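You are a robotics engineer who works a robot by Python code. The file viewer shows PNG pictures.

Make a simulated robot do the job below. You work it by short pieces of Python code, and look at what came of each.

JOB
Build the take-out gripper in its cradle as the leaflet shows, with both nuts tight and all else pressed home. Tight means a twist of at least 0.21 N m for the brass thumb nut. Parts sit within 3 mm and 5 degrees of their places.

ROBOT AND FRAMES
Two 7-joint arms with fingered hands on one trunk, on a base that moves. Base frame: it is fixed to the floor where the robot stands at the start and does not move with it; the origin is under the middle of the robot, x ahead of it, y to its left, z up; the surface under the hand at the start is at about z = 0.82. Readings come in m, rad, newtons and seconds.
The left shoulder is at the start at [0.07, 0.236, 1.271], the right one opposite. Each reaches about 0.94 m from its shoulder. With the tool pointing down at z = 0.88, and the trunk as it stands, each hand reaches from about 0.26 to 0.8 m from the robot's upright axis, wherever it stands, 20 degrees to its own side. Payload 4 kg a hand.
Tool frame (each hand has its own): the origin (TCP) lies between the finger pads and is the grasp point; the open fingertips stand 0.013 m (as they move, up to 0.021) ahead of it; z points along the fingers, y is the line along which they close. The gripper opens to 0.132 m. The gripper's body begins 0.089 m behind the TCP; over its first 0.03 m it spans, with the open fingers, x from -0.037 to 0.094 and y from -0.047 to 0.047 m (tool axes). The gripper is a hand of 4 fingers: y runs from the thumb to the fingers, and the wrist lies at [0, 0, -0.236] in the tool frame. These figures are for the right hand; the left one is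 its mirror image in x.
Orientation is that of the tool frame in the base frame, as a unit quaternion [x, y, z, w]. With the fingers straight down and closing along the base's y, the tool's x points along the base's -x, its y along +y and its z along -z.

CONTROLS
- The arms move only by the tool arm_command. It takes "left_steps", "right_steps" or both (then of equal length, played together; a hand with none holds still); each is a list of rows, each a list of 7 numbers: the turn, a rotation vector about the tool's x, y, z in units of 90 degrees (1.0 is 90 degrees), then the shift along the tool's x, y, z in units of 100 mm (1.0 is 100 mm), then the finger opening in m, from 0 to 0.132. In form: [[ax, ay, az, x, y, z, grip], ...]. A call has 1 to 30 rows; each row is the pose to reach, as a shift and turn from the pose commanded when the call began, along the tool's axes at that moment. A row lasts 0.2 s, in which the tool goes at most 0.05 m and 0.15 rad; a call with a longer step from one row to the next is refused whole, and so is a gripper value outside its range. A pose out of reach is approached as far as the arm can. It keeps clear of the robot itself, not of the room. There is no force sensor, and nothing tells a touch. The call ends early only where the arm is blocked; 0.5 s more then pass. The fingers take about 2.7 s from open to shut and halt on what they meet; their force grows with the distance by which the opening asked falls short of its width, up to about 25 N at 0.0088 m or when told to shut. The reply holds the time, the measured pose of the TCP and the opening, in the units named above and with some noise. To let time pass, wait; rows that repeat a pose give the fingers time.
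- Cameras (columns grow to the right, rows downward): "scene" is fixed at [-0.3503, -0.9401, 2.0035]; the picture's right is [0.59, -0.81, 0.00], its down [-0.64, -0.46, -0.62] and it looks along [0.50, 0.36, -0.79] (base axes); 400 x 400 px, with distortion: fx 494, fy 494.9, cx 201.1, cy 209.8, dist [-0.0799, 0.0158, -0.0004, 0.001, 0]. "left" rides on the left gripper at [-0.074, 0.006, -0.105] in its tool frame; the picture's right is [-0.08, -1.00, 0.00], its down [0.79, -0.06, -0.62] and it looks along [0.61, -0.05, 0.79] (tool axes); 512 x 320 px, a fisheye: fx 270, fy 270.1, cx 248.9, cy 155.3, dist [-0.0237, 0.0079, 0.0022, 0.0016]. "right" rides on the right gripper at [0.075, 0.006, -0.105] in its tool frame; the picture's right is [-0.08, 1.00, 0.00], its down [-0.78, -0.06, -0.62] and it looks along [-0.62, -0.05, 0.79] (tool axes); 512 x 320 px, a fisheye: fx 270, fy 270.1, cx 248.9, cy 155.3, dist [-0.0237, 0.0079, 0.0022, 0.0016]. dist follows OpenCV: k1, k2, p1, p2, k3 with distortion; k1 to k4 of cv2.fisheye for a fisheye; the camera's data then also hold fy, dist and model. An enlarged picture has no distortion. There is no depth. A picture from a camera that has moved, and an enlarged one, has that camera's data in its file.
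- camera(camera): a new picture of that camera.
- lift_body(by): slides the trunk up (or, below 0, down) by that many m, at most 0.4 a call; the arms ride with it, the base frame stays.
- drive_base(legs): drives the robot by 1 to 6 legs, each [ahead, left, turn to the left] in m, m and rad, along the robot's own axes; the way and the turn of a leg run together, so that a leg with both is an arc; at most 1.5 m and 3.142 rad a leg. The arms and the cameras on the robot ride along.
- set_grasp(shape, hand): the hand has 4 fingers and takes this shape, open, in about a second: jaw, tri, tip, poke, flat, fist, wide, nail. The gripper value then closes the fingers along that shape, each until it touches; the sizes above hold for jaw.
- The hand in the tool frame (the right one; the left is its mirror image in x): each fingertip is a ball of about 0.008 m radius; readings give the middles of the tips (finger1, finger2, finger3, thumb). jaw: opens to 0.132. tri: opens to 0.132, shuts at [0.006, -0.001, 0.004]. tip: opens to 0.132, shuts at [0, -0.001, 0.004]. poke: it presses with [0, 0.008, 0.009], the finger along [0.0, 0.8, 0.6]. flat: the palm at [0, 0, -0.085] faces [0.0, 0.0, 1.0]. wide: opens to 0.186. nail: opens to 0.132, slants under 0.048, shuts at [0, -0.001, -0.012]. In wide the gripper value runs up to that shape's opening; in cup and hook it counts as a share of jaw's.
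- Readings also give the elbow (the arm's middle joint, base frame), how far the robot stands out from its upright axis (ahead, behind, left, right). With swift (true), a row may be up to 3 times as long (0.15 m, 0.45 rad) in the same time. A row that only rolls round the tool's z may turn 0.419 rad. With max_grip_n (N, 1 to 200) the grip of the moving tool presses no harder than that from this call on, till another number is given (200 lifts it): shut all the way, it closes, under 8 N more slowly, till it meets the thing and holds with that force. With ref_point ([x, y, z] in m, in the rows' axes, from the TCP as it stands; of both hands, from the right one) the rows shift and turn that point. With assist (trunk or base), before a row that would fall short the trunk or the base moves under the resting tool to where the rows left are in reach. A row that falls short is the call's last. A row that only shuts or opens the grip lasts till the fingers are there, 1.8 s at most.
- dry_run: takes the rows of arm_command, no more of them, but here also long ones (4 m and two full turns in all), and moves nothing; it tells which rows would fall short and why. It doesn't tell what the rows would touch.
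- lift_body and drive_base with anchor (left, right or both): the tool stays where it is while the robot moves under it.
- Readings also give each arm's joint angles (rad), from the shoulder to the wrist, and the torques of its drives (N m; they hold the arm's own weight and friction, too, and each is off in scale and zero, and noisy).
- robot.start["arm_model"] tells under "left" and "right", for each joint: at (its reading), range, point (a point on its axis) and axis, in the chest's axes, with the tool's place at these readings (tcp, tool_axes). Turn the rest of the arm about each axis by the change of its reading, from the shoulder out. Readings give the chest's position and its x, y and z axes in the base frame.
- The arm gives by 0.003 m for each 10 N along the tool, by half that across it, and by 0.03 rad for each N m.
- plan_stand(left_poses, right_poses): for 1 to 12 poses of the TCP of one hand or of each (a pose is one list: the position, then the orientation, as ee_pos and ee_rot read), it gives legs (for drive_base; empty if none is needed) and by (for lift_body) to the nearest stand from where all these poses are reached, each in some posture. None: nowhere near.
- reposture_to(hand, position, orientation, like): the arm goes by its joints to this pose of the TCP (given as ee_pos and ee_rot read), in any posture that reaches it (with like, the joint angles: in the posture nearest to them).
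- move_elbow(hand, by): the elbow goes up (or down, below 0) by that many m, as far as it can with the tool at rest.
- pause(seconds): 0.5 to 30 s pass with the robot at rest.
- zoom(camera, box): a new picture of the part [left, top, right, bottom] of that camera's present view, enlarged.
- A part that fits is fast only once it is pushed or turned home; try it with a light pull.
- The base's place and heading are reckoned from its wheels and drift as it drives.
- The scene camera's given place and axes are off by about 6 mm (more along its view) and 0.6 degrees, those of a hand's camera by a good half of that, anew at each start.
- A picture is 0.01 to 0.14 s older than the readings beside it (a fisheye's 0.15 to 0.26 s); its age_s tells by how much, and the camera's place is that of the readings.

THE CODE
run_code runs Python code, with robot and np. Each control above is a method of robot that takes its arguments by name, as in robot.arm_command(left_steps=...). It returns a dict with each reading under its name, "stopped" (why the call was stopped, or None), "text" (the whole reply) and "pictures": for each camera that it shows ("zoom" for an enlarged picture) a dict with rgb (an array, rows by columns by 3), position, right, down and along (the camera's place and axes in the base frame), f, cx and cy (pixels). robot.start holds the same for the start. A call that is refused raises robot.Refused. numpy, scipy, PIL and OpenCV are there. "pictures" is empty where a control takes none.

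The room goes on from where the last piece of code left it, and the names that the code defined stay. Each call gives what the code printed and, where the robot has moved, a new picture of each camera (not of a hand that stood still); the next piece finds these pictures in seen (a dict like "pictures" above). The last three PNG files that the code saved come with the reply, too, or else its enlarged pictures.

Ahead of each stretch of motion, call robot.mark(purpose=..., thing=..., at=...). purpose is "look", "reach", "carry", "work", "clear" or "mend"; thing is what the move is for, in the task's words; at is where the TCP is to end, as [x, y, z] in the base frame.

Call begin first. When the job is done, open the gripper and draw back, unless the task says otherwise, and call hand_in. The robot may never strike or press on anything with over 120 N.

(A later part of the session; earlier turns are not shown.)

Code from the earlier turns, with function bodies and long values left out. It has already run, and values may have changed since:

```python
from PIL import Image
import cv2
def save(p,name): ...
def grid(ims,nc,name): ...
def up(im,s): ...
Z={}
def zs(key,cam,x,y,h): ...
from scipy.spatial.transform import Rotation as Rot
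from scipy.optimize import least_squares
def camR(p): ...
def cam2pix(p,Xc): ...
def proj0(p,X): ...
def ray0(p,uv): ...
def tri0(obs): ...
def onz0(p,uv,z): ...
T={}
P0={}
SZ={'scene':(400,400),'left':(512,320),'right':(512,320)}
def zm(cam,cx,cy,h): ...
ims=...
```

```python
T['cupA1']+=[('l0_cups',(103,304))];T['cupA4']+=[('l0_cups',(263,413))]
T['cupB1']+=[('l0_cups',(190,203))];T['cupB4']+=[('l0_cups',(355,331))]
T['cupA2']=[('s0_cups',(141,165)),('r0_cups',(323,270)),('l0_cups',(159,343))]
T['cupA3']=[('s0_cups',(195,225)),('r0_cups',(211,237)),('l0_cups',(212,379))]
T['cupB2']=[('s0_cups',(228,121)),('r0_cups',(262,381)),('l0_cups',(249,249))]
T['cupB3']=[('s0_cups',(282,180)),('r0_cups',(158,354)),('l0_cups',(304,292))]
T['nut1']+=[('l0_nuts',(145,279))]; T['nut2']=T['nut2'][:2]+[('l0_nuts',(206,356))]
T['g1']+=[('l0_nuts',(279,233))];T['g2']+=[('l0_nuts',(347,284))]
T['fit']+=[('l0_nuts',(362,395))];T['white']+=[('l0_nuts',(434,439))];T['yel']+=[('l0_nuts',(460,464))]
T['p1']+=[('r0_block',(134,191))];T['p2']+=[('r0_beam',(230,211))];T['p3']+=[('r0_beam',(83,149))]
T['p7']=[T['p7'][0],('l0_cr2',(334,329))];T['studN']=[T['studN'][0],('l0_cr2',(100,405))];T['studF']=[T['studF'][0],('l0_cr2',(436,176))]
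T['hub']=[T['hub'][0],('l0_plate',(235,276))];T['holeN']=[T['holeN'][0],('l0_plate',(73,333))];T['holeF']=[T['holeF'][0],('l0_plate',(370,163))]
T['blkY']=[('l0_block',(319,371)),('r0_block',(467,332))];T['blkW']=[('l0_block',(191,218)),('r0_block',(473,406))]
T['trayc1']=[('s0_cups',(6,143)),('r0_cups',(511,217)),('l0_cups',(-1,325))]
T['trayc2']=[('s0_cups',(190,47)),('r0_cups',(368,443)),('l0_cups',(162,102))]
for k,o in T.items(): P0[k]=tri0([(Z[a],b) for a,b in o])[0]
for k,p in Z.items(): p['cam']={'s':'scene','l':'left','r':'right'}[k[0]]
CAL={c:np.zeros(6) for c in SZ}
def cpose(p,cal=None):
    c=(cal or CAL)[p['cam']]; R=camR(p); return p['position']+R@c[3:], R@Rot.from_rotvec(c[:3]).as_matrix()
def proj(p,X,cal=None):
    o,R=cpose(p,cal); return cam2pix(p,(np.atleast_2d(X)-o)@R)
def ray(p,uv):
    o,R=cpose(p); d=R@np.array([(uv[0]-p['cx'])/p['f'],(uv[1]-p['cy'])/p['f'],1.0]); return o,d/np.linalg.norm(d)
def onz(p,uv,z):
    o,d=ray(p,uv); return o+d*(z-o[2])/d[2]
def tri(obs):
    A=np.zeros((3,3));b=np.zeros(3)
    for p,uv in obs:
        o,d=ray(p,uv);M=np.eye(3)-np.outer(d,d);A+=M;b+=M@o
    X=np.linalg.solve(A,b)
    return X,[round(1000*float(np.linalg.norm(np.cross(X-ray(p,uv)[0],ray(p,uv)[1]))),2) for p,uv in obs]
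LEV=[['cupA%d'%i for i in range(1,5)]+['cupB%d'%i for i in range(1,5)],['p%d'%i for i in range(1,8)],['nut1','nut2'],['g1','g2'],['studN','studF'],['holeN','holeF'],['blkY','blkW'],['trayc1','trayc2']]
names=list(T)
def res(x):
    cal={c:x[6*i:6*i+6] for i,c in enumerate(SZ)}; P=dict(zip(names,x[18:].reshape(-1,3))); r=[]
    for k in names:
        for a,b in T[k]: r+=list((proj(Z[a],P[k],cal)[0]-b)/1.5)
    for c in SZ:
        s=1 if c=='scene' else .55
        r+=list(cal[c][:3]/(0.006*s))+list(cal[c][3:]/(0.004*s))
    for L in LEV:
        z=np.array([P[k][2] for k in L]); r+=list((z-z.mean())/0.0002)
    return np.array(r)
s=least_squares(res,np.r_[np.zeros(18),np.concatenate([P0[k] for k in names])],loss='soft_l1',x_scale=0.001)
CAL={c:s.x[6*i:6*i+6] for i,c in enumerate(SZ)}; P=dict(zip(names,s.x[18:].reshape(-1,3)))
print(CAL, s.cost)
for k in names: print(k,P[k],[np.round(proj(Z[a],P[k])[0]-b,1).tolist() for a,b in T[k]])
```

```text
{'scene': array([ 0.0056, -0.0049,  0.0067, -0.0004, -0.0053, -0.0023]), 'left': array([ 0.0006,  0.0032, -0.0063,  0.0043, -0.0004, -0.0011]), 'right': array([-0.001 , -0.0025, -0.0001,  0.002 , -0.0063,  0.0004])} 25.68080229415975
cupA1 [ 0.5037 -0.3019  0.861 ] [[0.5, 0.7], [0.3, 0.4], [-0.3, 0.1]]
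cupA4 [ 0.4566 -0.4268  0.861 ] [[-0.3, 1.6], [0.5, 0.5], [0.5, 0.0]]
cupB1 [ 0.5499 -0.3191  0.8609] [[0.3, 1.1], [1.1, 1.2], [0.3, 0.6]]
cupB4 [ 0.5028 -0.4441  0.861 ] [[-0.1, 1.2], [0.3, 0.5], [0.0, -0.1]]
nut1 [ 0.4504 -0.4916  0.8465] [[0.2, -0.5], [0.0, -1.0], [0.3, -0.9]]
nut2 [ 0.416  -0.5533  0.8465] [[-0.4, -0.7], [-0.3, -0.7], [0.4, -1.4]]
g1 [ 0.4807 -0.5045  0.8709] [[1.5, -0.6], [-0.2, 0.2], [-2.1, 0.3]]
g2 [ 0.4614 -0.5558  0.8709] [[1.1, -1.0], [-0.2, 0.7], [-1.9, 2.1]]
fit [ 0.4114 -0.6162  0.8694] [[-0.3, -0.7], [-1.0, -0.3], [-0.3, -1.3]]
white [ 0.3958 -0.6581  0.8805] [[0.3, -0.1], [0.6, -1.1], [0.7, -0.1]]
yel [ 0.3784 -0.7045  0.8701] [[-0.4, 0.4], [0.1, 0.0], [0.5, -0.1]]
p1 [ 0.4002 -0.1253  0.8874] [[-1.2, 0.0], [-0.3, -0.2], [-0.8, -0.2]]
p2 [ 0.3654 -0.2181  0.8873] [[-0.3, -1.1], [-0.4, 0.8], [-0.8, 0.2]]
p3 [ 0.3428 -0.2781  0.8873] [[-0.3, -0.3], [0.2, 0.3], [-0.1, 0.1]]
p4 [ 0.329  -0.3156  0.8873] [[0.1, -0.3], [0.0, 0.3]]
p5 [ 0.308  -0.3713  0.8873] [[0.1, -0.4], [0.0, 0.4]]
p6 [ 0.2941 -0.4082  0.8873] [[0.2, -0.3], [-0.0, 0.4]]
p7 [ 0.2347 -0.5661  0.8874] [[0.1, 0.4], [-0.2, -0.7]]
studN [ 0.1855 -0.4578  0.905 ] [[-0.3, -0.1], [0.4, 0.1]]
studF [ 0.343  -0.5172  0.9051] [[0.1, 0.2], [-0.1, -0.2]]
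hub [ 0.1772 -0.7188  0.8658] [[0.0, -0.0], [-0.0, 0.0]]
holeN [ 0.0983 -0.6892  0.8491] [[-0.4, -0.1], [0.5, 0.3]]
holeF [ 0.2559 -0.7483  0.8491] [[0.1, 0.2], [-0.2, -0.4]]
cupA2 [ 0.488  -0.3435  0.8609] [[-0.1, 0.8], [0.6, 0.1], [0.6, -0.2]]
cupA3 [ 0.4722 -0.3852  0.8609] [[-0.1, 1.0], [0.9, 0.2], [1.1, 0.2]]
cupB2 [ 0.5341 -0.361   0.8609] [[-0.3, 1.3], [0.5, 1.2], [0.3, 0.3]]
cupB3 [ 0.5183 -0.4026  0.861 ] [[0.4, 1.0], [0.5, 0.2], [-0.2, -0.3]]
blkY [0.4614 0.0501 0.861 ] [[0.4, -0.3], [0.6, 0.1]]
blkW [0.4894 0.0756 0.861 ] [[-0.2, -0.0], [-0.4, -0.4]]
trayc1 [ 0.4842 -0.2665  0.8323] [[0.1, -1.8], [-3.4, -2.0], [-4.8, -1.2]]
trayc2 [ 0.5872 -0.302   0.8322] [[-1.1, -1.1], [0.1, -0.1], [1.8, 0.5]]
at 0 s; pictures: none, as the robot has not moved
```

```python
from scipy.spatial.transform import Slerp
def Rdown(yaw_deg):
    # tool z down, tool x along base heading yaw_deg
    a=np.radians(yaw_deg); x=np.array([np.cos(a),np.sin(a),0]); z=np.array([0,0,-1.]); return np.stack([x,np.cross(z,x),z],1)
def yawof(R): return np.degrees(np.arctan2(R[1,0],R[0,0]))
CMD={h:dict(p=np.array(robot.start[h+'_ee_pos']),R=Rdown(180),g=0.132) for h in ('left','right')}
LAST=dict(robot.start); LOG=[]; POSE=0
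def rows_of(h,poses):
    p0,R0=CMD[h]['p'],CMD[h]['R']; out=[]; prev=np.zeros(3)
    for p,R,g in poses:
        rv=Rot.from_matrix(R0.T@R).as_rotvec(); n=np.linalg.norm(rv)
        if n>1e-9:
            alt=rv*(n-2*np.pi)/n
            if np.linalg.norm(alt-prev)<np.linalg.norm(rv-prev): rv=alt
        prev=rv
        out.append([float(v) for v in np.r_[rv/(np.pi/2),R0.T@(p-p0)*10,g]])
    return out
def plan(h,wps,R=None,g=None,vmax=0.04,vend=0.012,rmax=0.135,rad=0.03,rwin=(0,1),gwin=(0,1),acc=0.012,v0=None,dyaw=None):
    """flowing path through wps (corners rounded); turn and grip are blended over windows of the path's length"""
    c=CMD[h]; pts=[c['p']]+[np.array(w,float) for w in wps]; R0=c['R']; R=R0 if R is None else R; g=c['g'] if g is None else g
    D=[pts[0]]
    for i in range(1,len(pts)-1):
        a,b,d=pts[i-1],pts[i],pts[i+1]; la,ld=np.linalg.norm(a-b),np.linalg.norm(d-b)
        A=b+(a-b)/la*min(rad,la/2); B=b+(d-b)/ld*min(rad,ld/2)
        D+=[(1-t)**2*A+2*t*(1-t)*b+t*t*B for t in np.linspace(0,1,15)]
    D.append(pts[-1]); D=np.array(D); s=np.r_[0,np.cumsum(np.linalg.norm(np.diff(D,axis=0),axis=1))]; L=max(s[-1],1e-9)
    if dyaw is None: dyaw=(yawof(R)-yawof(R0)+180)%360-180
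    Rz=lambda a:Rot.from_euler('z',a,degrees=True).as_matrix()
    rest=Rot.from_matrix((Rz(dyaw)@R0).T@R).as_rotvec(); ang=abs(np.radians(dyaw))+np.linalg.norm(rest)
    u=np.linspace(0,1,2001); win=lambda u,w:np.clip((u-w[0])/(w[1]-w[0]),0,1)
    v0=vend if v0 is None else v0
    v=np.minimum(vmax,np.minimum(np.sqrt(v0**2*.5+2*acc*u*L),np.sqrt(vend**2*.5+2*acc*(1-u)*L)))
    dt=np.maximum(np.maximum(L/2000/((v[1:]+v[:-1])/2),np.diff(win(u,rwin))*ang/rmax),np.diff(win(u,gwin))*abs(g-c['g'])/0.0095)
    t=np.r_[0,np.cumsum(dt)]; n=max(1,int(np.ceil(t[-1]))); U=np.interp(np.arange(1,n+1)/n*t[-1],t,u); U[-1]=1
    return [(np.array([np.interp(q*L,s,D[:,k]) for k in range(3)]) if L>1e-8 else pts[-1],Rz(dyaw*win(q,rwin))@R0@Rot.from_rotvec(rest*win(q,rwin)).as_matrix(),c['g']+(g-c['g'])*win(q,gwin)) for q in U]
def note(r):
    global POSE
    POSE+=1; LAST.update({k:v for k,v in r.items() if k!='pictures'}); LOG.append({k:v for k,v in r.items() if k!='pictures'})
    if r.get('stopped'): print('STOPPED',r['stopped'])
def state(h):
    p=np.array(LAST[h+'_ee_pos']);R=Rot.from_quat(LAST[h+'_ee_rot']).as_matrix();c=CMD[h]
    print(f"t={LAST['t']} {h} pos",p,'meas-cmd mm',np.round((p-c['p'])*1000,1),'rot err deg',np.round(np.degrees(Rot.from_matrix(R@c['R'].T).as_rotvec()),2),'yaw %.1f'%yawof(R),'w',LAST[h+'_gripper_width'])
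    print('   q',LAST[h+'_joint angles'],'tau',LAST[h+'_joint torques'])
def run(h,poses,quiet=False,**kw):
    for i in range(0,len(poses),30):
        ch=poses[i:i+30]; r=robot.arm_command(**{h+'_steps':rows_of(h,ch)},**kw)
        CMD[h]=dict(p=ch[-1][0].copy(),R=ch[-1][1].copy(),g=ch[-1][2]); note(r)
        if r.get('stopped'): print(r['text']); break
    if not quiet: state(h)
    return r
def dry(h,poses):
    k=max(1,int(np.ceil(len(poses)/30))); ch=poses[::-1][::k][::-1]
    print(len(poses),'rows:',robot.dry_run(**{h+'_steps':rows_of(h,ch)})['text'])
def mark(purpose,thing,at): robot.mark(purpose=purpose,thing=thing,at=[float(v) for v in at])
BEAM=69.35
hov=np.array([P['hub'][0],P['hub'][1],0.925])
pl=plan('right',[hov+[0,0,0.08],hov],Rdown(BEAM),0.05,rwin=(0,.85))
dry('right',pl)
mark('reach','plate',hov)
r=robot.set_grasp(shape='tip',hand='right'); note(r); print(r['text'])
```

```text
18 rows: every row is in reach
right fingertips at the last pose, as now bent (base frame): [[0.253, -0.723, 0.922], [0.245, -0.744, 0.922], [0.237, -0.766, 0.922], [0.106, -0.692, 0.923]]
t: 0.9
left_ee_pos: [0.4849, -0.024, 1.1413]
left_ee_rot: [0.0, 1.0, 0.001, -0.001]
left_gripper_width: 0.1317
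left_shape: jaw
left_fingertips: [[-0.023, 0.0732, 0.0057], [0.0, 0.0742, 0.0047], [0.0235, 0.0741, 0.0054], [0.0, -0.0753, 0.0037]]
left_joint angles: [2.353, 0.075, -2.012, 1.665, -1.121, 0.74, -1.555]
left_joint torques: [17.95, 3.42, 7.0, -3.82, 0.31, -0.03, 0.04]
left_elbow: [0.3289, 0.2325, 1.5087]
right_ee_pos: [0.4078, -0.4653, 1.0949]
right_ee_rot: [-0.001, 1.0, 0.001, -0.001]
right_gripper_width: 0.1322
right_shape: tip
right_fingertips: [[0.023, 0.0995, -0.0092], [-0.0001, 0.0739, 0.0047], [-0.0226, 0.1003, -0.0098], [0.0005, -0.0759, 0.004]]
right_joint angles: [-0.124, 2.122, 0.14, 2.007, -1.314, 0.489, 0.574]
right_joint torques: [9.85, 14.82, 7.77, -2.06, -0.02, -0.1, 0.16]
right_elbow: [0.1261, -0.5292, 1.4487]
trunk travel left (down, up): [-0.75, 0.19]
robot x, y, heading: [0.0036, -0.0001, -0.0]
stands out: [0.585, 0.288, 0.305, 0.615]
chest position: [0.0035, -0.0026, 1.2708]
chest axes: [[1.0, 0.0, -0.0029], [0.0, 1.0, 0.0018], [0.0029, -0.0018, 1.0]]
at 1 s; pictures: scene
```

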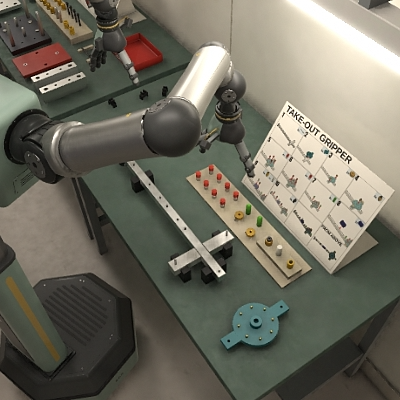

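```python
pl=plan('right',[hov+[0,0,0.08],hov],Rdown(BEAM),0.046,rwin=(0,.85))
r=run('right',pl); print(r['right_fingertips'], r['chest position'], r['robot x, y, heading'])
for k,p in r['pictures'].items(): print(k,p['position'],p['right'],p['down'],p['along'],p['age_s'])
```

```text
t=5.2 right pos [ 0.176  -0.7187  0.9243] meas-cmd mm [-1.2  0.1 -0.7] rot err deg [0.19 0.13 0.45] yaw 69.8 w 0.0413
   q [0.7, 2.077, -1.368, 1.66, -0.941, 0.33, 1.66] tau [0.9, 17.59, 7.44, -1.38, 0.03, -0.25, 0.12]
[[0.0228, 0.102, -0.0116], [-0.0003, 0.0249, 0.0034], [-0.0227, 0.1014, -0.0108], [0.0002, -0.0324, 0.0036]] [0.0022, -0.0026, 1.2723] [0.0036, -0.0001, -0.0]
at 5 s; pictures: scene, right
```

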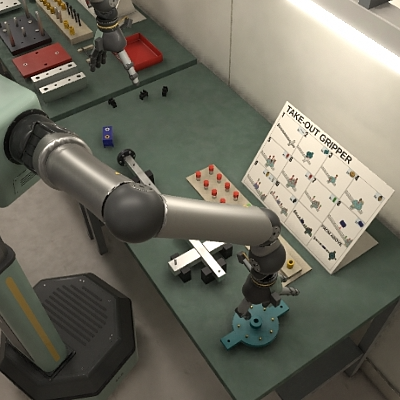

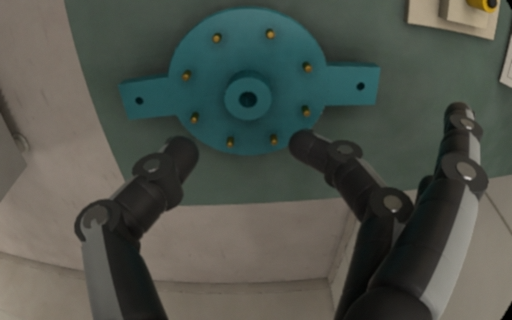

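```python
POSES={}
def full(cam):
    p=robot.camera(camera=cam)['pictures'][cam]; p['cam']=cam; return p
def tag(p):
    p['pose']=POSE; h=p['cam']
    if h!='scene':
        p['ee']=np.array(LAST[h+'_ee_pos']); p['eeR']=Rot.from_quat(LAST[h+'_ee_rot']).as_matrix(); p['tips']=np.array(LAST[h+'_fingertips']); p['cmd']=(CMD[h]['p'].copy(),CMD[h]['R'].copy())
    return p
for k,p in Z.items():
    p['pose']=0; h=p['cam']
    if h!='scene':
        s0=robot.start; p['ee']=np.array(s0[h+'_ee_pos']); p['eeR']=Rot.from_quat(s0[h+'_ee_rot']).as_matrix(); p['tips']=np.array(s0[h+'_fingertips'])
def zs(key,cam,x,y,h):
    p=tag(zm(cam,x,y,h)); Z[key]=p; return p['rgb']
def zat(key,cam,X,size):
    """enlarge round world point X, half width size (m)"""
    f=full(cam); uv=proj(f,X)[0]; d=np.linalg.norm(X-f['position']); return zs(key,cam,uv[0],uv[1],max(6,size/d*f['f']))
ims=[zs('r2_plate','right',250,85,85),zs('r2_tips','right',245,160,85),zs('r2_hN','right',150,100,42),zs('r2_hF','right',350,90,42)]
grid(ims,2,'a.png')
p=Z['r2_plate']; print(p['position'],p['age_s'],p['eeR'].T@(p['position']-p['ee']), p['eeR'].T@camR(p))
p=Z['r0_cups']; print(p['eeR'].T@(p['position']-p['ee']), p['eeR'].T@camR(p))
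ims=[zs('s2_hand','scene',262,305,45),zs('s2_block','scene',108,137,16),zs('s2_clips','scene',140,97,36),zs('s2_fl','scene',130,163,20)]
grid(ims,2,'b.png')
```

```text
[ 0.2073 -0.6533  1.03  ] 0.176 [ 0.0724  0.0064 -0.1056] [[-0.0791 -0.7854 -0.6139]
 [ 0.9969 -0.0632 -0.0475]
 [-0.0015 -0.6157  0.788 ]]
[ 0.0742  0.0064 -0.1042] [[-0.0783 -0.7844 -0.6153]
 [ 0.9969 -0.0604 -0.0499]
 [ 0.0019 -0.6173  0.7867]]
at 5 s; pictures: a.png, b.png
```

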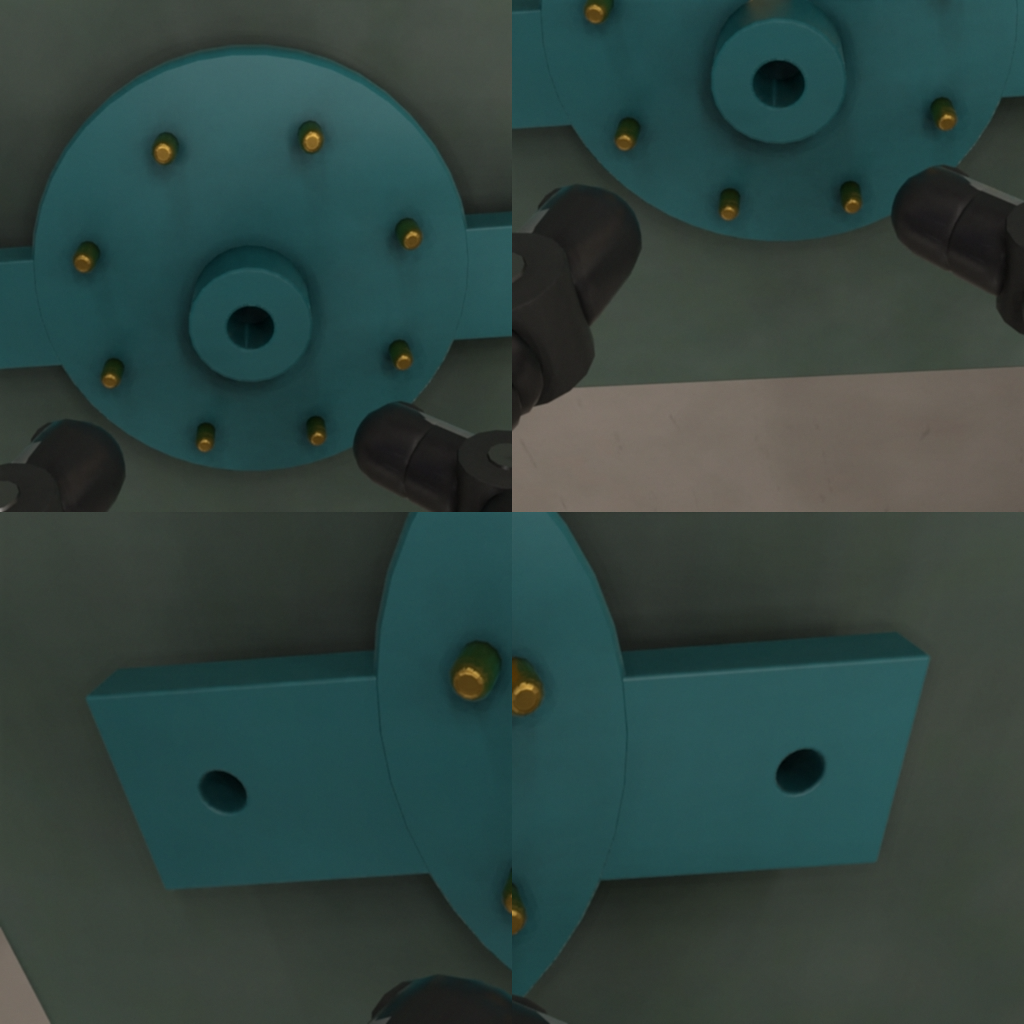

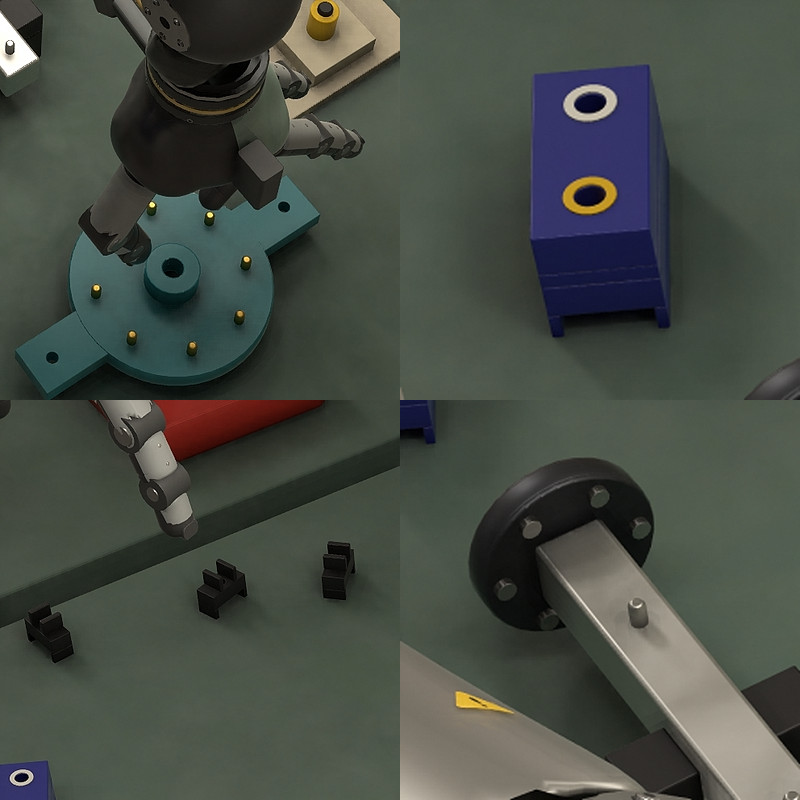

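```python
from scipy.ndimage import map_coordinates, gaussian_filter, gaussian_filter1d
def samp(p,X,sig=0.7):
    if 'sm' not in p: p['sm']=gaussian_filter(p['rgb'].astype(np.float32),(sig,sig,0))
    sh=X.shape[:-1]; uv=proj(p,X.reshape(-1,3))
    return np.stack([map_coordinates(p['sm'][...,c],[uv[:,1],uv[:,0]],order=1,mode='nearest') for c in range(3)],-1).reshape(*sh,3)
def ortho(p,X,half,n=256,yaw=0):
    a=np.radians(yaw); ex=np.array([np.cos(a),np.sin(a),0]); ey=np.array([-np.sin(a),np.cos(a),0])
    g=(np.arange(n)-(n-1)/2)/n*2*half
    return np.clip(samp(p,X+g[None,:,None]*ex-g[:,None,None]*ey),0,255).astype(np.uint8)
VIS=[]
def fitc(p,X,r,search=0.002,pol=0,arc=None,fixr=False,w=(1,1,1),band=None,show=True,label=''):
    """fit a level circle at height X[2]; pol +1: brighter outside. arc: (from,to) deg, 0 = away from the camera"""
    X=np.array(X,float); o,_=cpose(p); a0=np.arctan2(*(X-o)[1::-1]); w=np.array(w,float)
    th=a0+np.radians(np.linspace(*(arc or (0,356)),90)); N=np.stack([np.cos(th),np.sin(th),0*th],1)
    px=np.linalg.norm(X-o)/p['f']; d=max(px*.8,4e-5)
    def score(G):
        if pol==0: return np.linalg.norm(G*w,axis=-1)
        return pol*(G*w).sum(-1)
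    if search>0:
        st=max(px*.7,search/12); g=np.arange(-search,search+1e-9,st); C=X+np.stack(list(np.meshgrid(g,g))+[np.zeros((len(g),len(g)))],-1).reshape(-1,3)
        dd=max(d,st*.7); best=None
        for rr in ([r] if fixr else [r*.9,r*.95,r,r*1.05,r*1.1]):
            G=samp(p,C[:,None]+N[None,::2]*(rr+dd))-samp(p,C[:,None]+N[None,::2]*(rr-dd)); sc=score(G); sc=(np.sign(sc)*np.sqrt(np.abs(sc))).mean(1)
            if best is None or sc.max()>best[0]: best=(sc.max(),C[sc.argmax()],rr)
        _,X,r=best
    band=band or max(2.5*px,0.0003)
    for it in range(3):
        t=np.linspace(-band,band,41); Q=X+N[:,None]*(r+t)[None,:,None]
        S=score(samp(p,Q+N[:,None]*d)-samp(p,Q-N[:,None]*d)); j=S.argmax(1); ok=(j>0)&(j<40); wt=S.max(1); ok&=wt>0.25*np.median(wt)
        E=Q[np.arange(len(th)),j][ok]
        if len(E)<8: print('fit failed',label); break
        f=lambda v:(np.linalg.norm(E[:,:2]-v[:2],axis=1)-(r if fixr else v[2]))/(0.4*px)
        s=least_squares(f,np.r_[X[:2],r],loss='cauchy',x_scale=1e-4); X=np.r_[s.x[:2],X[2]]; r=r if fixr else s.x[2]
    if show:
        half=r*1.9; im=ortho(p,X,half).copy()
        if im.mean()<70: im=np.clip(255*(im/255.)**.55,0,255).astype(np.uint8)
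        for e in E: cv2.circle(im,(int(round(127.5+(e[0]-X[0])/half*128)),int(round(127.5-(e[1]-X[1])/half*128))),1,(0,255,255),-1)
        for a in np.arange(0,360,15): cv2.circle(im,(int(round(127.5+r/half*128*np.cos(np.radians(a)))),int(round(127.5+r/half*128*np.sin(np.radians(a))))),1,(255,0,255),-1)
        cv2.putText(im,f'{label} r{r*1000:.2f}',(2,14),0,.45,(255,255,0),1); VIS.append(im)
    return X,r
def flush(name='v.png',nc=4):
    if VIS: grid(VIS,nc,name); VIS.clear()
def obs(name,key,X):
    T.setdefault(name,[]); T[name]=[o for o in T[name] if o[0]!=key]+[(key,tuple(proj(Z[key],X)[0]))]; P.setdefault(name,np.array(X))
def meas(name,key,X,r,**kw):
    X,r=fitc(Z[key],X,r,label=name+' '+key,**kw); obs(name,key,X); return X,r
# plate pegs, by hand from the pictures, then refined
pk_r=[(164,154),(312,141),(412,240),(403,361),(317,437),(205,444),(111,380),(84,263)]
for nm,key,uv,z,rr in [('holeN','r2_hN',(223,279),.8491,.0033),('holeF','r2_hF',(289,259),.8491,.0033),('hub','r2_plate',(250,327),.8658,.0055)]:
    X,r=meas(nm,key,onz(Z[key],uv,z),rr,pol=1,search=.001); print(nm,X,r,(X-P[nm])*1000)
X,r=fitc(Z['r2_plate'],onz(Z['r2_plate'],(250,327),.8658),.014,search=.001,label='hubo');print(X,r)
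for nm,rr in [('holeN',.0033),('holeF',.0033),('hub',.0055)]:
    key='s2_'+nm; zat(key,'scene',P[nm],.03); T[nm]=[o for o in T[nm] if o[0][0]!='s']
    X,r=meas(nm,key,P[nm],rr,pol=1,search=.001); print(nm,X,r,(X-P[nm])*1000)
    X,r=meas(nm,'l0_plate',P[nm],rr,pol=1,search=.001); print(nm,X,r,(X-P[nm])*1000)
flush()
print([onz(Z['r2_plate'],uv,.857)-onz(Z['r2_plate'],(250,327),.8658) for uv in pk_r])
```

```text
holeN [ 0.0982 -0.6913  0.8491] 0.0034036961905226358 [-0.0093 -2.0713  0.0213]
holeF [ 0.2555 -0.7505  0.8491] 0.0034186988521788604 [-0.4088 -2.1885 -0.0167]
hub [ 0.177  -0.7207  0.8658] 0.006025167782399928 [-0.1743 -1.9098 -0.0116]
[ 0.177  -0.7206  0.8658] 0.015663273872267146
holeN [ 0.0981 -0.6895  0.8491] 0.0035291722719463796 [-0.1543 -0.2949  0.    ]
holeN [ 0.0985 -0.6885  0.8491] 0.003159306156832127 [0.2677 0.7397 0.    ]
holeF [ 0.2559 -0.7486  0.8491] 0.003550213763269032 [-0.0114 -0.3397  0.    ]
holeF [ 0.2559 -0.7479  0.8491] 0.0032259706270871867 [0.0794 0.4084 0.    ]
hub [ 0.1767 -0.7191  0.8658] 0.0061232025886204 [-0.4293 -0.3398  0.    ]
hub [ 0.1775 -0.7177  0.8658] 0.0058360040527389925 [0.335  1.1063 0.    ]
[array([-0.0016,  0.0437, -0.0088]), array([ 0.0304,  0.032 , -0.0088]), array([ 0.0444,  0.0006, -0.0088]), array([ 0.0324, -0.031 , -0.0088]), array([ 0.0012, -0.0451, -0.0088]), array([-0.0306, -0.0333, -0.0088]), array([-0.0446, -0.0023, -0.0088]), array([-0.0326,  0.0297, -0.0088])]
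at 5 s; pictures: v.png
```

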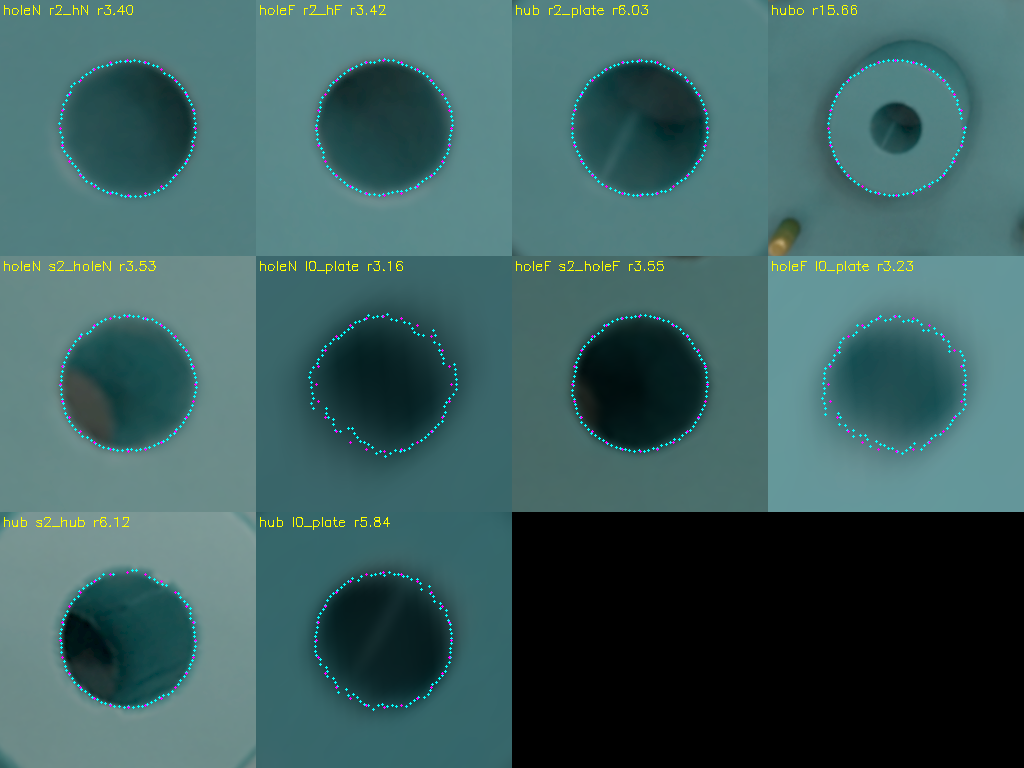

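```python
def overlay(p,items,scale=2,gam=1):
    im=np.clip(255*(up(p['rgb'],scale)/255.)**gam,0,255).astype(np.uint8)
    for pts,col in items:
        for u,v in proj(p,pts):
            if abs(u)<5000 and abs(v)<5000: cv2.circle(im,(int(round((u+.5)*scale-.5)),int(round((v+.5)*scale-.5))),1,col,-1)
    return im
def circ(X,r,n=48): a=np.linspace(0,2*np.pi,n,endpoint=False); return np.array(X)+r*np.stack([np.cos(a),np.sin(a),0*a],1)
def ball(p,X,r,n=48):
    d=X-cpose(p)[0]; d/=np.linalg.norm(d); u=np.cross(d,[0,0,1]);u/=np.linalg.norm(u);v=np.cross(d,u); a=np.linspace(0,2*np.pi,n,endpoint=False)
    return X+r*(np.cos(a)[:,None]*u+np.sin(a)[:,None]*v)
zs('r2_tips2','right',245,155,80); p=Z['r2_tips2']
tw=p['ee']+p['tips']@p['eeR'].T
Image.fromarray(overlay(p,[(ball(p,t,.008),(0,255,0)) for t in tw],gam=.6)).save('a.png')
zs('r2_tips3','right',450,130,45); p=Z['r2_tips3']
a=overlay(p,[(ball(p,t,.008),(0,255,0)) for t in tw],gam=.6)
p=Z['s2_hand']; b=overlay(p,[(ball(p,t,.008),(0,255,0)) for t in tw],gam=.6)
grid([a,b],2,'b.png')
```

```text
at 5 s; pictures: a.png
```

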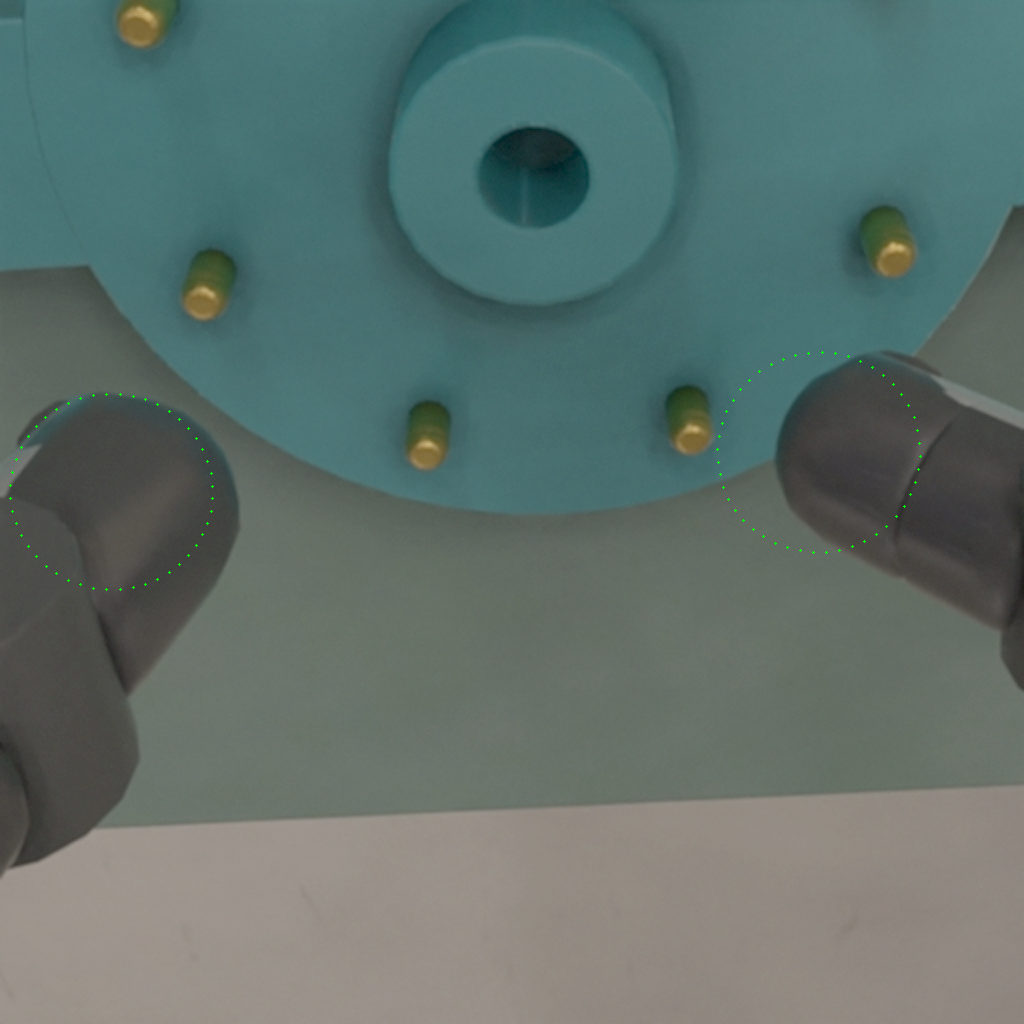

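```python
print(robot.dry_run(right_steps=[[0,0,0,0,0,0,0.046]])['text']); print(tw, CMD['right']['p'])
f=full('right'); print(f['position'],f['age_s'],seen['right']['position'],seen['right']['age_s'], np.abs(f['rgb'].astype(int)-seen['right']['rgb']).mean())
grid([cv2.resize(a,(640,640)),cv2.resize(b,(640,640))],2,'b.png')
```

```text
every row is in reach
right fingertips at the last pose, as now bent (base frame): [[0.28, -0.733, 0.938], [0.2, -0.727, 0.923], [0.263, -0.776, 0.938], [0.146, -0.707, 0.924]]
[[ 0.2796 -0.7326  0.9356]
 [ 0.1993 -0.7276  0.9208]
 [ 0.2633 -0.7751  0.9347]
 [ 0.1457 -0.7073  0.9208]] [ 0.1772 -0.7188  0.925 ]
[ 0.2073 -0.6533  1.03  ] 0.176 [ 0.2073 -0.6533  1.03  ] 0.176 5.456142171223958
at 5 s; pictures: scene, b.png
```

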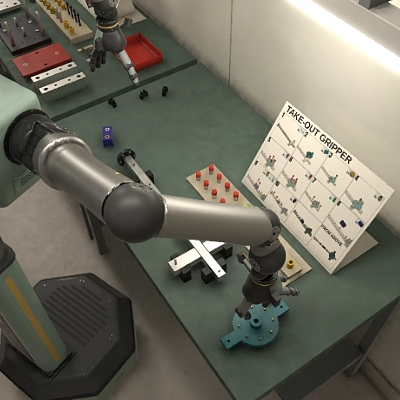

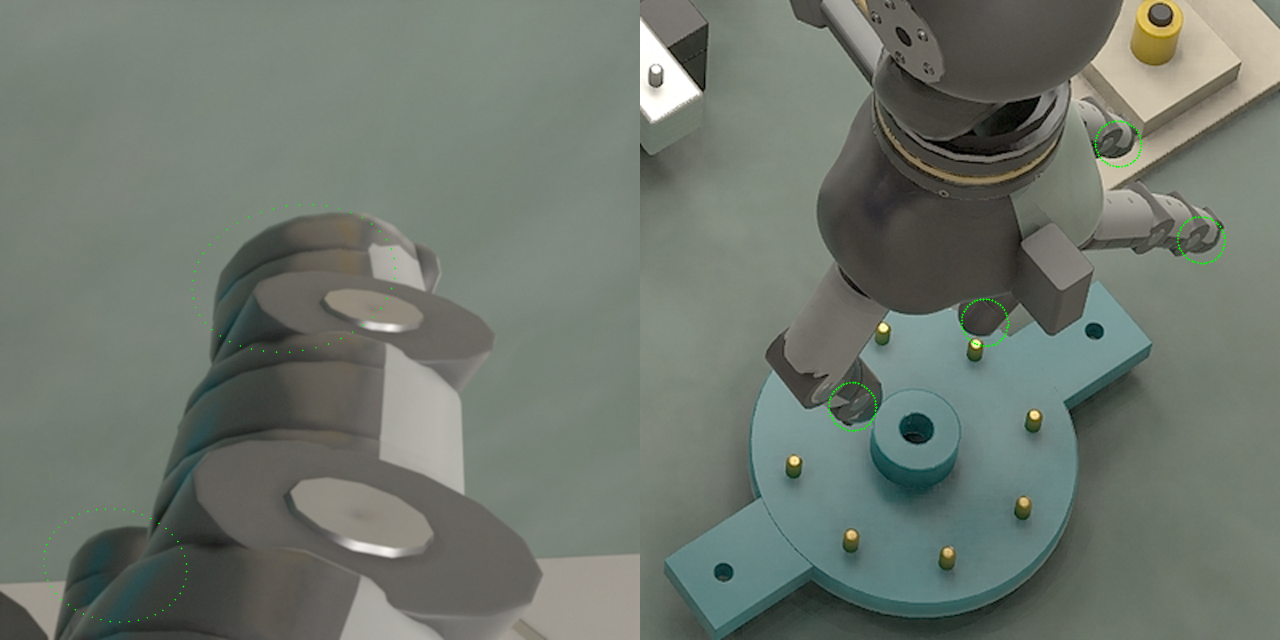

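```python
r=robot.pause(seconds=0.5); note(r); state('right'); print(r['right_fingertips'])
zs('r3_tips','right',245,155,80); p=Z['r3_tips']; print(p['position'],p['age_s'],p['eeR'].T@(p['position']-p['ee']), p['eeR'].T@camR(p))
tw=p['ee']+p['tips']@p['eeR'].T
Image.fromarray(overlay(p,[(ball(p,t,.008),(0,255,0)) for t in tw],gam=.6)).save('a.png')
zs('r3_plate','right',250,85,85);zs('r3_hN','right',150,100,42);zs('r3_hF','right',350,90,42)
for nm,key,rr in [('holeN','r3_hN',.0035),('holeF','r3_hF',.0035),('hub','r3_plate',.006)]:
    X,r=meas(nm,key,P[nm]+[0,-.002,0],rr,pol=1,search=.002,show=False); print(nm,X,r,(X-P[nm])*1000, [o for o in T[nm] if o[0][0]=='r'])
```

```text
t=5.7 right pos [ 0.1764 -0.719   0.9241] meas-cmd mm [-0.8 -0.2 -0.9] rot err deg [ 0.16 -0.03 -0.13] yaw 69.2 w 0.046
   q [0.7, 2.073, -1.368, 1.656, -0.944, 0.33, 1.669] tau [1.06, 17.3, 6.9, -1.34, 0.0, -0.21, 0.1]
[[0.0227, 0.1027, -0.0135], [0.0001, 0.0309, 0.0053], [-0.0229, 0.1027, -0.0126], [-0.0002, -0.033, 0.0028]]
[ 0.2098 -0.6537  1.03  ] 0.188 [ 0.0732  0.008  -0.1057] [[-0.0777 -0.7851 -0.6145]
 [ 0.997  -0.0603 -0.049 ]
 [ 0.0014 -0.6164  0.7874]]
holeN [ 0.0997 -0.6913  0.8491] 0.003400243918471533 [ 1.4081 -2.108   0.    ] [('r2_hN', (np.float64(222.66664136432598), np.float64(279.4926119050295))), ('r3_hN', (np.float64(221.51546996204775), np.float64(284.3574327042957)))]
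holeF [ 0.2569 -0.7504  0.8491] 0.0034156468510861005 [ 1.035  -2.1591  0.    ] [('r2_hF', (np.float64(287.8326578055577), np.float64(258.99516240627395))), ('r3_hF', (np.float64(285.60535780584473), np.float64(254.46617911558815)))]
hub [ 0.1784 -0.7207  0.8658] 0.0060234277021412415 [ 1.2556 -1.8896  0.    ] [('r2_plate', (np.float64(249.9986453785647), np.float64(327.58795584631923))), ('r3_plate', (np.float64(248.10124237976177), np.float64(327.72344845403757)))]
at 6 s; pictures: scene, right, a.png
```

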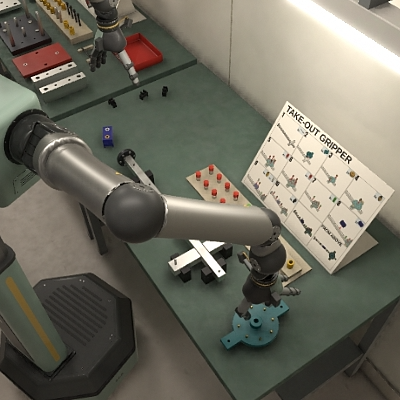

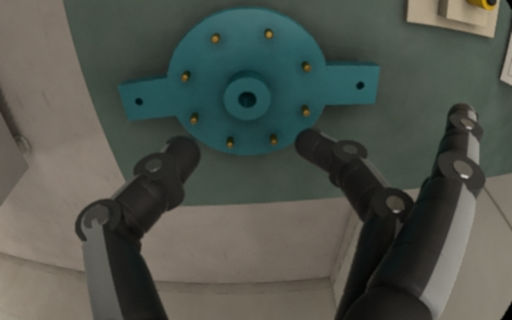

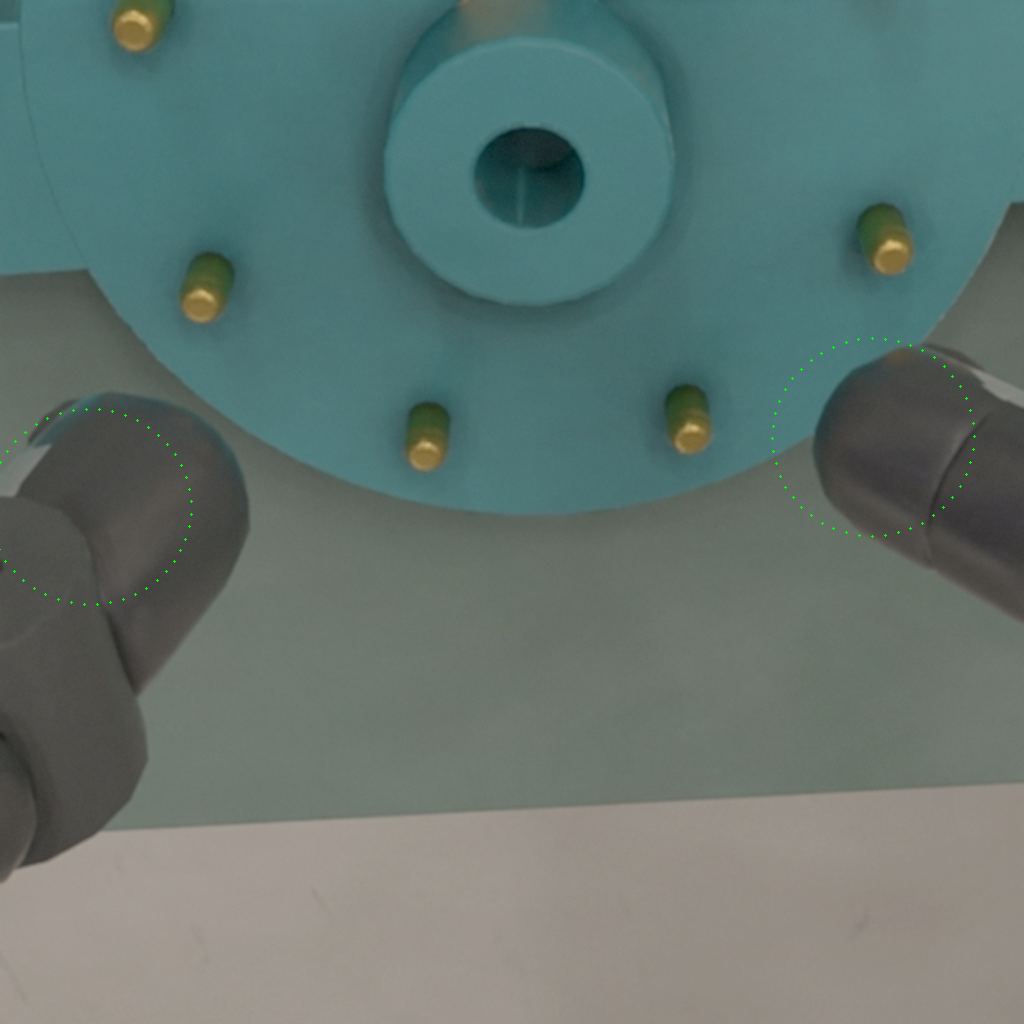

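```python
from scipy.sparse import lil_matrix
def rv2R(v): return Rot.from_rotvec(v).as_matrix()
def orth(M): U,_,Vt=np.linalg.svd(M); return U@Vt
M0={}
for h in ('right','left'):
    ps=list({p['pose']:p for p in Z.values() if p['cam']==h}.values())
    M0[h]=(np.array([.0745 if h=='right' else -.0742,.0063,-.105]),orth(sum(p['eeR'].T@camR(p) for p in ps)))
HP={}   # (hand,pose) -> correction of the read pose
def hpose(p,hp=None):
    d=(hp if hp is not None else HP).get((p['cam'],p['pose']),np.zeros(6)); return p['ee']+d[3:], rv2R(d[:3])@p['eeR']
def cpose(p,cal=None,hp=None):
    c=(cal or CAL)[p['cam']]
    if p['cam']=='scene':
        R=camR(p); return p['position']+R@c[3:], R@rv2R(c[:3])
    o,R=hpose(p,hp); m,Rm=M0[p['cam']]; return o+R@(m+Rm@c[3:]), R@Rm@rv2R(c[:3])
def tool2w(p,X): o,R=hpose(p); return o+np.array(X)@R.T
def w2tool(p,X): o,R=hpose(p); return (np.array(X)-o)@R
TIPOBS=[]  # (key, tool point, pixel, sigma px)
SIG={}     # (name,key) -> sigma px ; default by hand 1.5, fitted 0.5
def obs(name,key,X,sig=0.6):
    T.setdefault(name,[]); T[name]=[o for o in T[name] if o[0]!=key]+[(key,tuple(proj(Z[key],X)[0]))]; P.setdefault(name,np.array(X)); SIG[name,key]=sig
LOOSE=set(); EXTRA=[]
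def BA(verbose=True):
    global CAL
    names=[k for k in T if T[k]]; keys=sorted({a for k in names for a,b in T[k]}|{t[0] for t in TIPOBS})
    hps={}
    for a in keys:
        if Z[a]['cam']!='scene': hps[(Z[a]['cam'],Z[a]['pose'])]=Z[a]
    hl=list(hps); cams=list(SZ); ic={c:6*i for i,c in enumerate(cams)}; ih={k:18+6*i for i,k in enumerate(hl)}; ip={k:18+6*len(hl)+3*i for i,k in enumerate(names)}
    x=np.concatenate([CAL[c] for c in cams]+[HP.get(k,np.zeros(6)) for k in hl]+[P[k] for k in names])
    blocks=[]
    def camidx(p): return list(range(ic[p['cam']],ic[p['cam']]+6))+([] if p['cam']=='scene' else list(range(ih[p['cam'],p['pose']],ih[p['cam'],p['pose']]+6)))
    def cp(p,v): return cpose(p,{p['cam']:v[:6]},{(p['cam'],p['pose']):v[6:12]})
    for k in names:
        for a,b in T[k]:
            p=Z[a]; sg=np.hypot(SIG.get((k,a),1.5),0.00008*p['f']/np.linalg.norm(P[k]-p['position']))
            def f(v,p=p,b=b,sg=sg): o,R=cp(p,v); return (cam2pix(p,(v[-3:]-o)@R)[0]-b)/sg
            blocks.append((camidx(p)+list(range(ip[k],ip[k]+3)),f,True,(k,a)))
    for a,Xt,b,sg in TIPOBS:
        p=Z[a]
        def f(v,p=p,Xt=Xt,b=b,sg=sg):
            m,Rm=M0[p['cam']]; return (cam2pix(p,(np.array(Xt)-m-Rm@v[3:6])@(Rm@rv2R(v[:3])))[0]-b)/sg
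        blocks.append((camidx(p)[:6],f,True,('tip',a)))
    for c in cams:
        s=1 if c=='scene' else .6
        blocks.append((list(range(ic[c],ic[c]+6)),lambda v,s=s:np.r_[v[:3]/(.006*s),v[3:]/(.004*s)],False,None))
    for k in hl:
        p=hps[k]; s=3 if k in LOOSE else 1
        def f(v,p=p,k=k,s=s):
            o,R=hpose(p,{k:v}); m,Rm=M0[k[0]]
            return np.r_[v[:3]/.002,v[3:]/.0004,Rot.from_matrix(R@Rm@camR(p).T).as_rotvec()/.002,(o+R@m-p['position'])/.0011]/s
        blocks.append((list(range(ih[k],ih[k]+6)),f,False,None))
    for L in LEV:
        L=[k for k in L if k in ip]
        if len(L)>1: blocks.append(([ip[k]+2 for k in L],lambda z:(z-z.mean())/.0001,False,None))
    for L,f in EXTRA:
        if all(k in ip for k in L): blocks.append(([ip[k]+j for k in L for j in range(3)],lambda v,f=f:np.atleast_1d(f(*v.reshape(-1,3))),False,None))
    for k in names: blocks.append((list(range(ip[k],ip[k]+3)),lambda v,x0=P[k].copy():(v-x0)/.02,False,None))
    for it in range(6):
        H=np.zeros((len(x),len(x))); g=np.zeros(len(x)); cost=0; big=[]
        for idx,f,rob,lab in blocks:
            v=x[idx]; r=f(v); J=np.stack([(f(v+1e-6*e)-r)/1e-6 for e in np.eye(len(v))],1); n2=r@r; w=1/np.sqrt(1+n2/4) if rob else 1
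            H[np.ix_(idx,idx)]+=w*J.T@J; g[idx]+=w*J.T@r; cost+=w*n2
            if lab and n2>12: big.append((lab,np.round(r,1).tolist()))
        dx=np.linalg.solve(H,g); x=x-dx
        if np.abs(dx).max()<2e-5: break
    CAL={c:x[ic[c]:ic[c]+6] for c in cams}; HP.update({k:x[ih[k]:ih[k]+6] for k in hl}); P.update({k:x[ip[k]:ip[k]+3] for k in names})
    if verbose:
        sd=np.sqrt(np.diag(np.linalg.inv(H))); print('cost',round(cost,1),'blocks',len(blocks),'big',big)
        for c in cams: print(c,np.round(CAL[c]*1000,1),'+-',np.round(sd[ic[c]:ic[c]+6]*1000,1))
        for k in hl[-1:]+sorted(hl,key=lambda k:k[1])[-3:]: print(k,np.round(HP[k]*1000,1))
LOOSE.add(('right',2))
for nm in ('holeN','holeF','hub'):
    for a,b in T[nm]: SIG[nm,a]=0.6
# plate pegs (top faces)
def bright(p,X,r,w=(1,1,-1)): return fitc(p,X,r,pol=-1,search=.0015,w=w,show=True)
for i,uv in enumerate(pk_r):
    X=onz(Z['r3_plate'],uv,.857); nm='q%d'%i
    X,r=meas(nm,'r3_plate',X,.0014,pol=-1,search=.0012,w=(1,.5,0)); 
LEV.append(['q%d'%i for i in range(8)])
flush()
p=Z['r3_tips']; TIPOBS+=[('r3_tips',p['tips'][1],(908/2,445/2),6),('r3_tips',p['tips'][3],(143/2,497/2),6)]
BA(); print({k:P[k] for k in ('hub','holeN','holeF','studN','studF','p1','p7','nut1')})
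```

```text
cost 68.1 blocks 153 big []
scene [ 5.9 -4.5  8.8 -0.6 -4.8 -6.2] +- [1.9 1.9 2.  2.7 2.7 2.6]
left [ 1.1  2.6 -4.4  4.   0.2 -2.2] +- [2.  1.9 2.1 1.4 1.5 1.4]
right [ 0.4 -3.   0.7  1.  -4.9  0.1] +- [2.7 2.1 1.8 0.6 0.8 1. ]
('right', 3) [ 0.5  0.5  0.4  0.2 -0.2  0.3]
('right', 0) [-1.1 -0.6 -0.7 -0.1  0.1 -0.4]
('right', 2) [-0.2 -2.5 -0.5  0.1 -0.4  0.1]
('right', 3) [ 0.5  0.5  0.4  0.2 -0.2  0.3]
{'hub': array([ 0.176 , -0.7198,  0.8651]), 'holeN': array([ 0.0971, -0.69  ,  0.8488]), 'holeF': array([ 0.255 , -0.7496,  0.8488]), 'studN': array([ 0.1851, -0.458 ,  0.9052]), 'studF': array([ 0.3428, -0.5179,  0.9053]), 'p1': array([ 0.4008, -0.1249,  0.8877]), 'p7': array([ 0.2341, -0.5667,  0.8877]), 'nut1': array([ 0.4505, -0.4924,  0.8467])}
at 6 s; pictures: v.png
```

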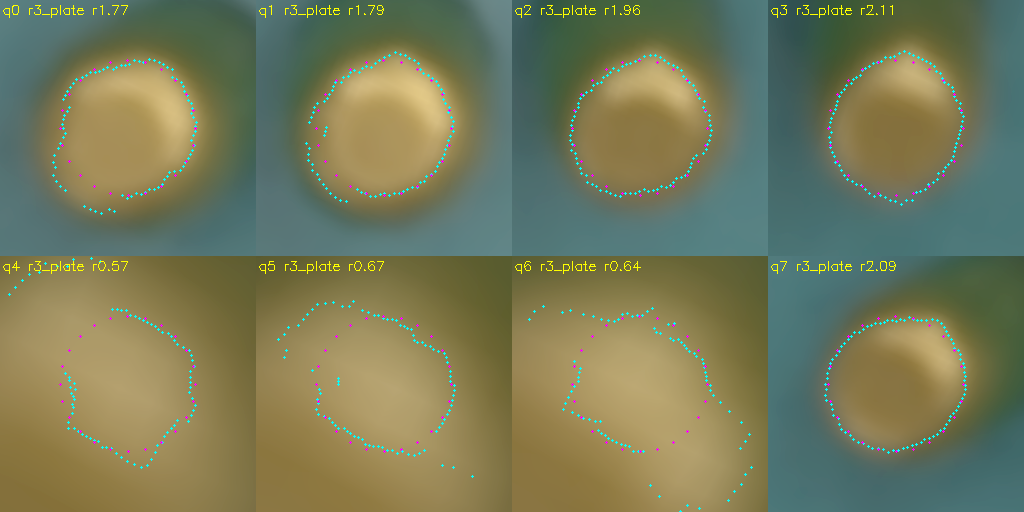

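```python
for i in range(8): T.pop('q%d'%i); P.pop('q%d'%i)
LEV.pop()
OFF={'right':np.array([-.0006,-.0004,-.0006]),'left':np.zeros(3)}
def tcp_for(h,X,R,tip=(0,-.001,.0043)):
    """command that puts the middle between the pinching tips at X"""
    return np.array(X)-R@np.array(tip)-OFF[h]
def here(h,g): return [(CMD[h]['p'].copy(),CMD[h]['R'].copy(),g)]
R=CMD['right']['R']; tg=tcp_for('right',[*P['hub'][:2],0.8588],R); print(tg)
mark('reach','plate',tg)
pl=plan('right',[tg],vmax=.025,vend=.008)
r=run('right',pl+[(tg,R,0.0)],max_grip_n=25); print(r['right_fingertips'])
zs('r4_plate','right',245,155,100)
Image.fromarray(up(Z['r4_plate']['rgb'],2)).save('a.png')
```

```text
[ 0.1776 -0.7198  0.8637]
t=9.2 right pos [ 0.1761 -0.7197  0.8634] meas-cmd mm [-1.5  0.1 -0.3] rot err deg [ 0.19  0.13 -0.13] yaw 69.2 w 0.0255
   q [0.709, 1.976, -1.499, 1.607, -0.813, 0.279, 1.691] tau [1.48, 18.95, 7.42, -1.15, 0.03, -0.24, 0.14]
[[0.023, 0.0879, -0.0007], [0.0, 0.02, 0.0048], [-0.0229, 0.0884, -0.0014], [0.0002, -0.023, 0.003]]
at 9 s; pictures: scene, right, a.png
```

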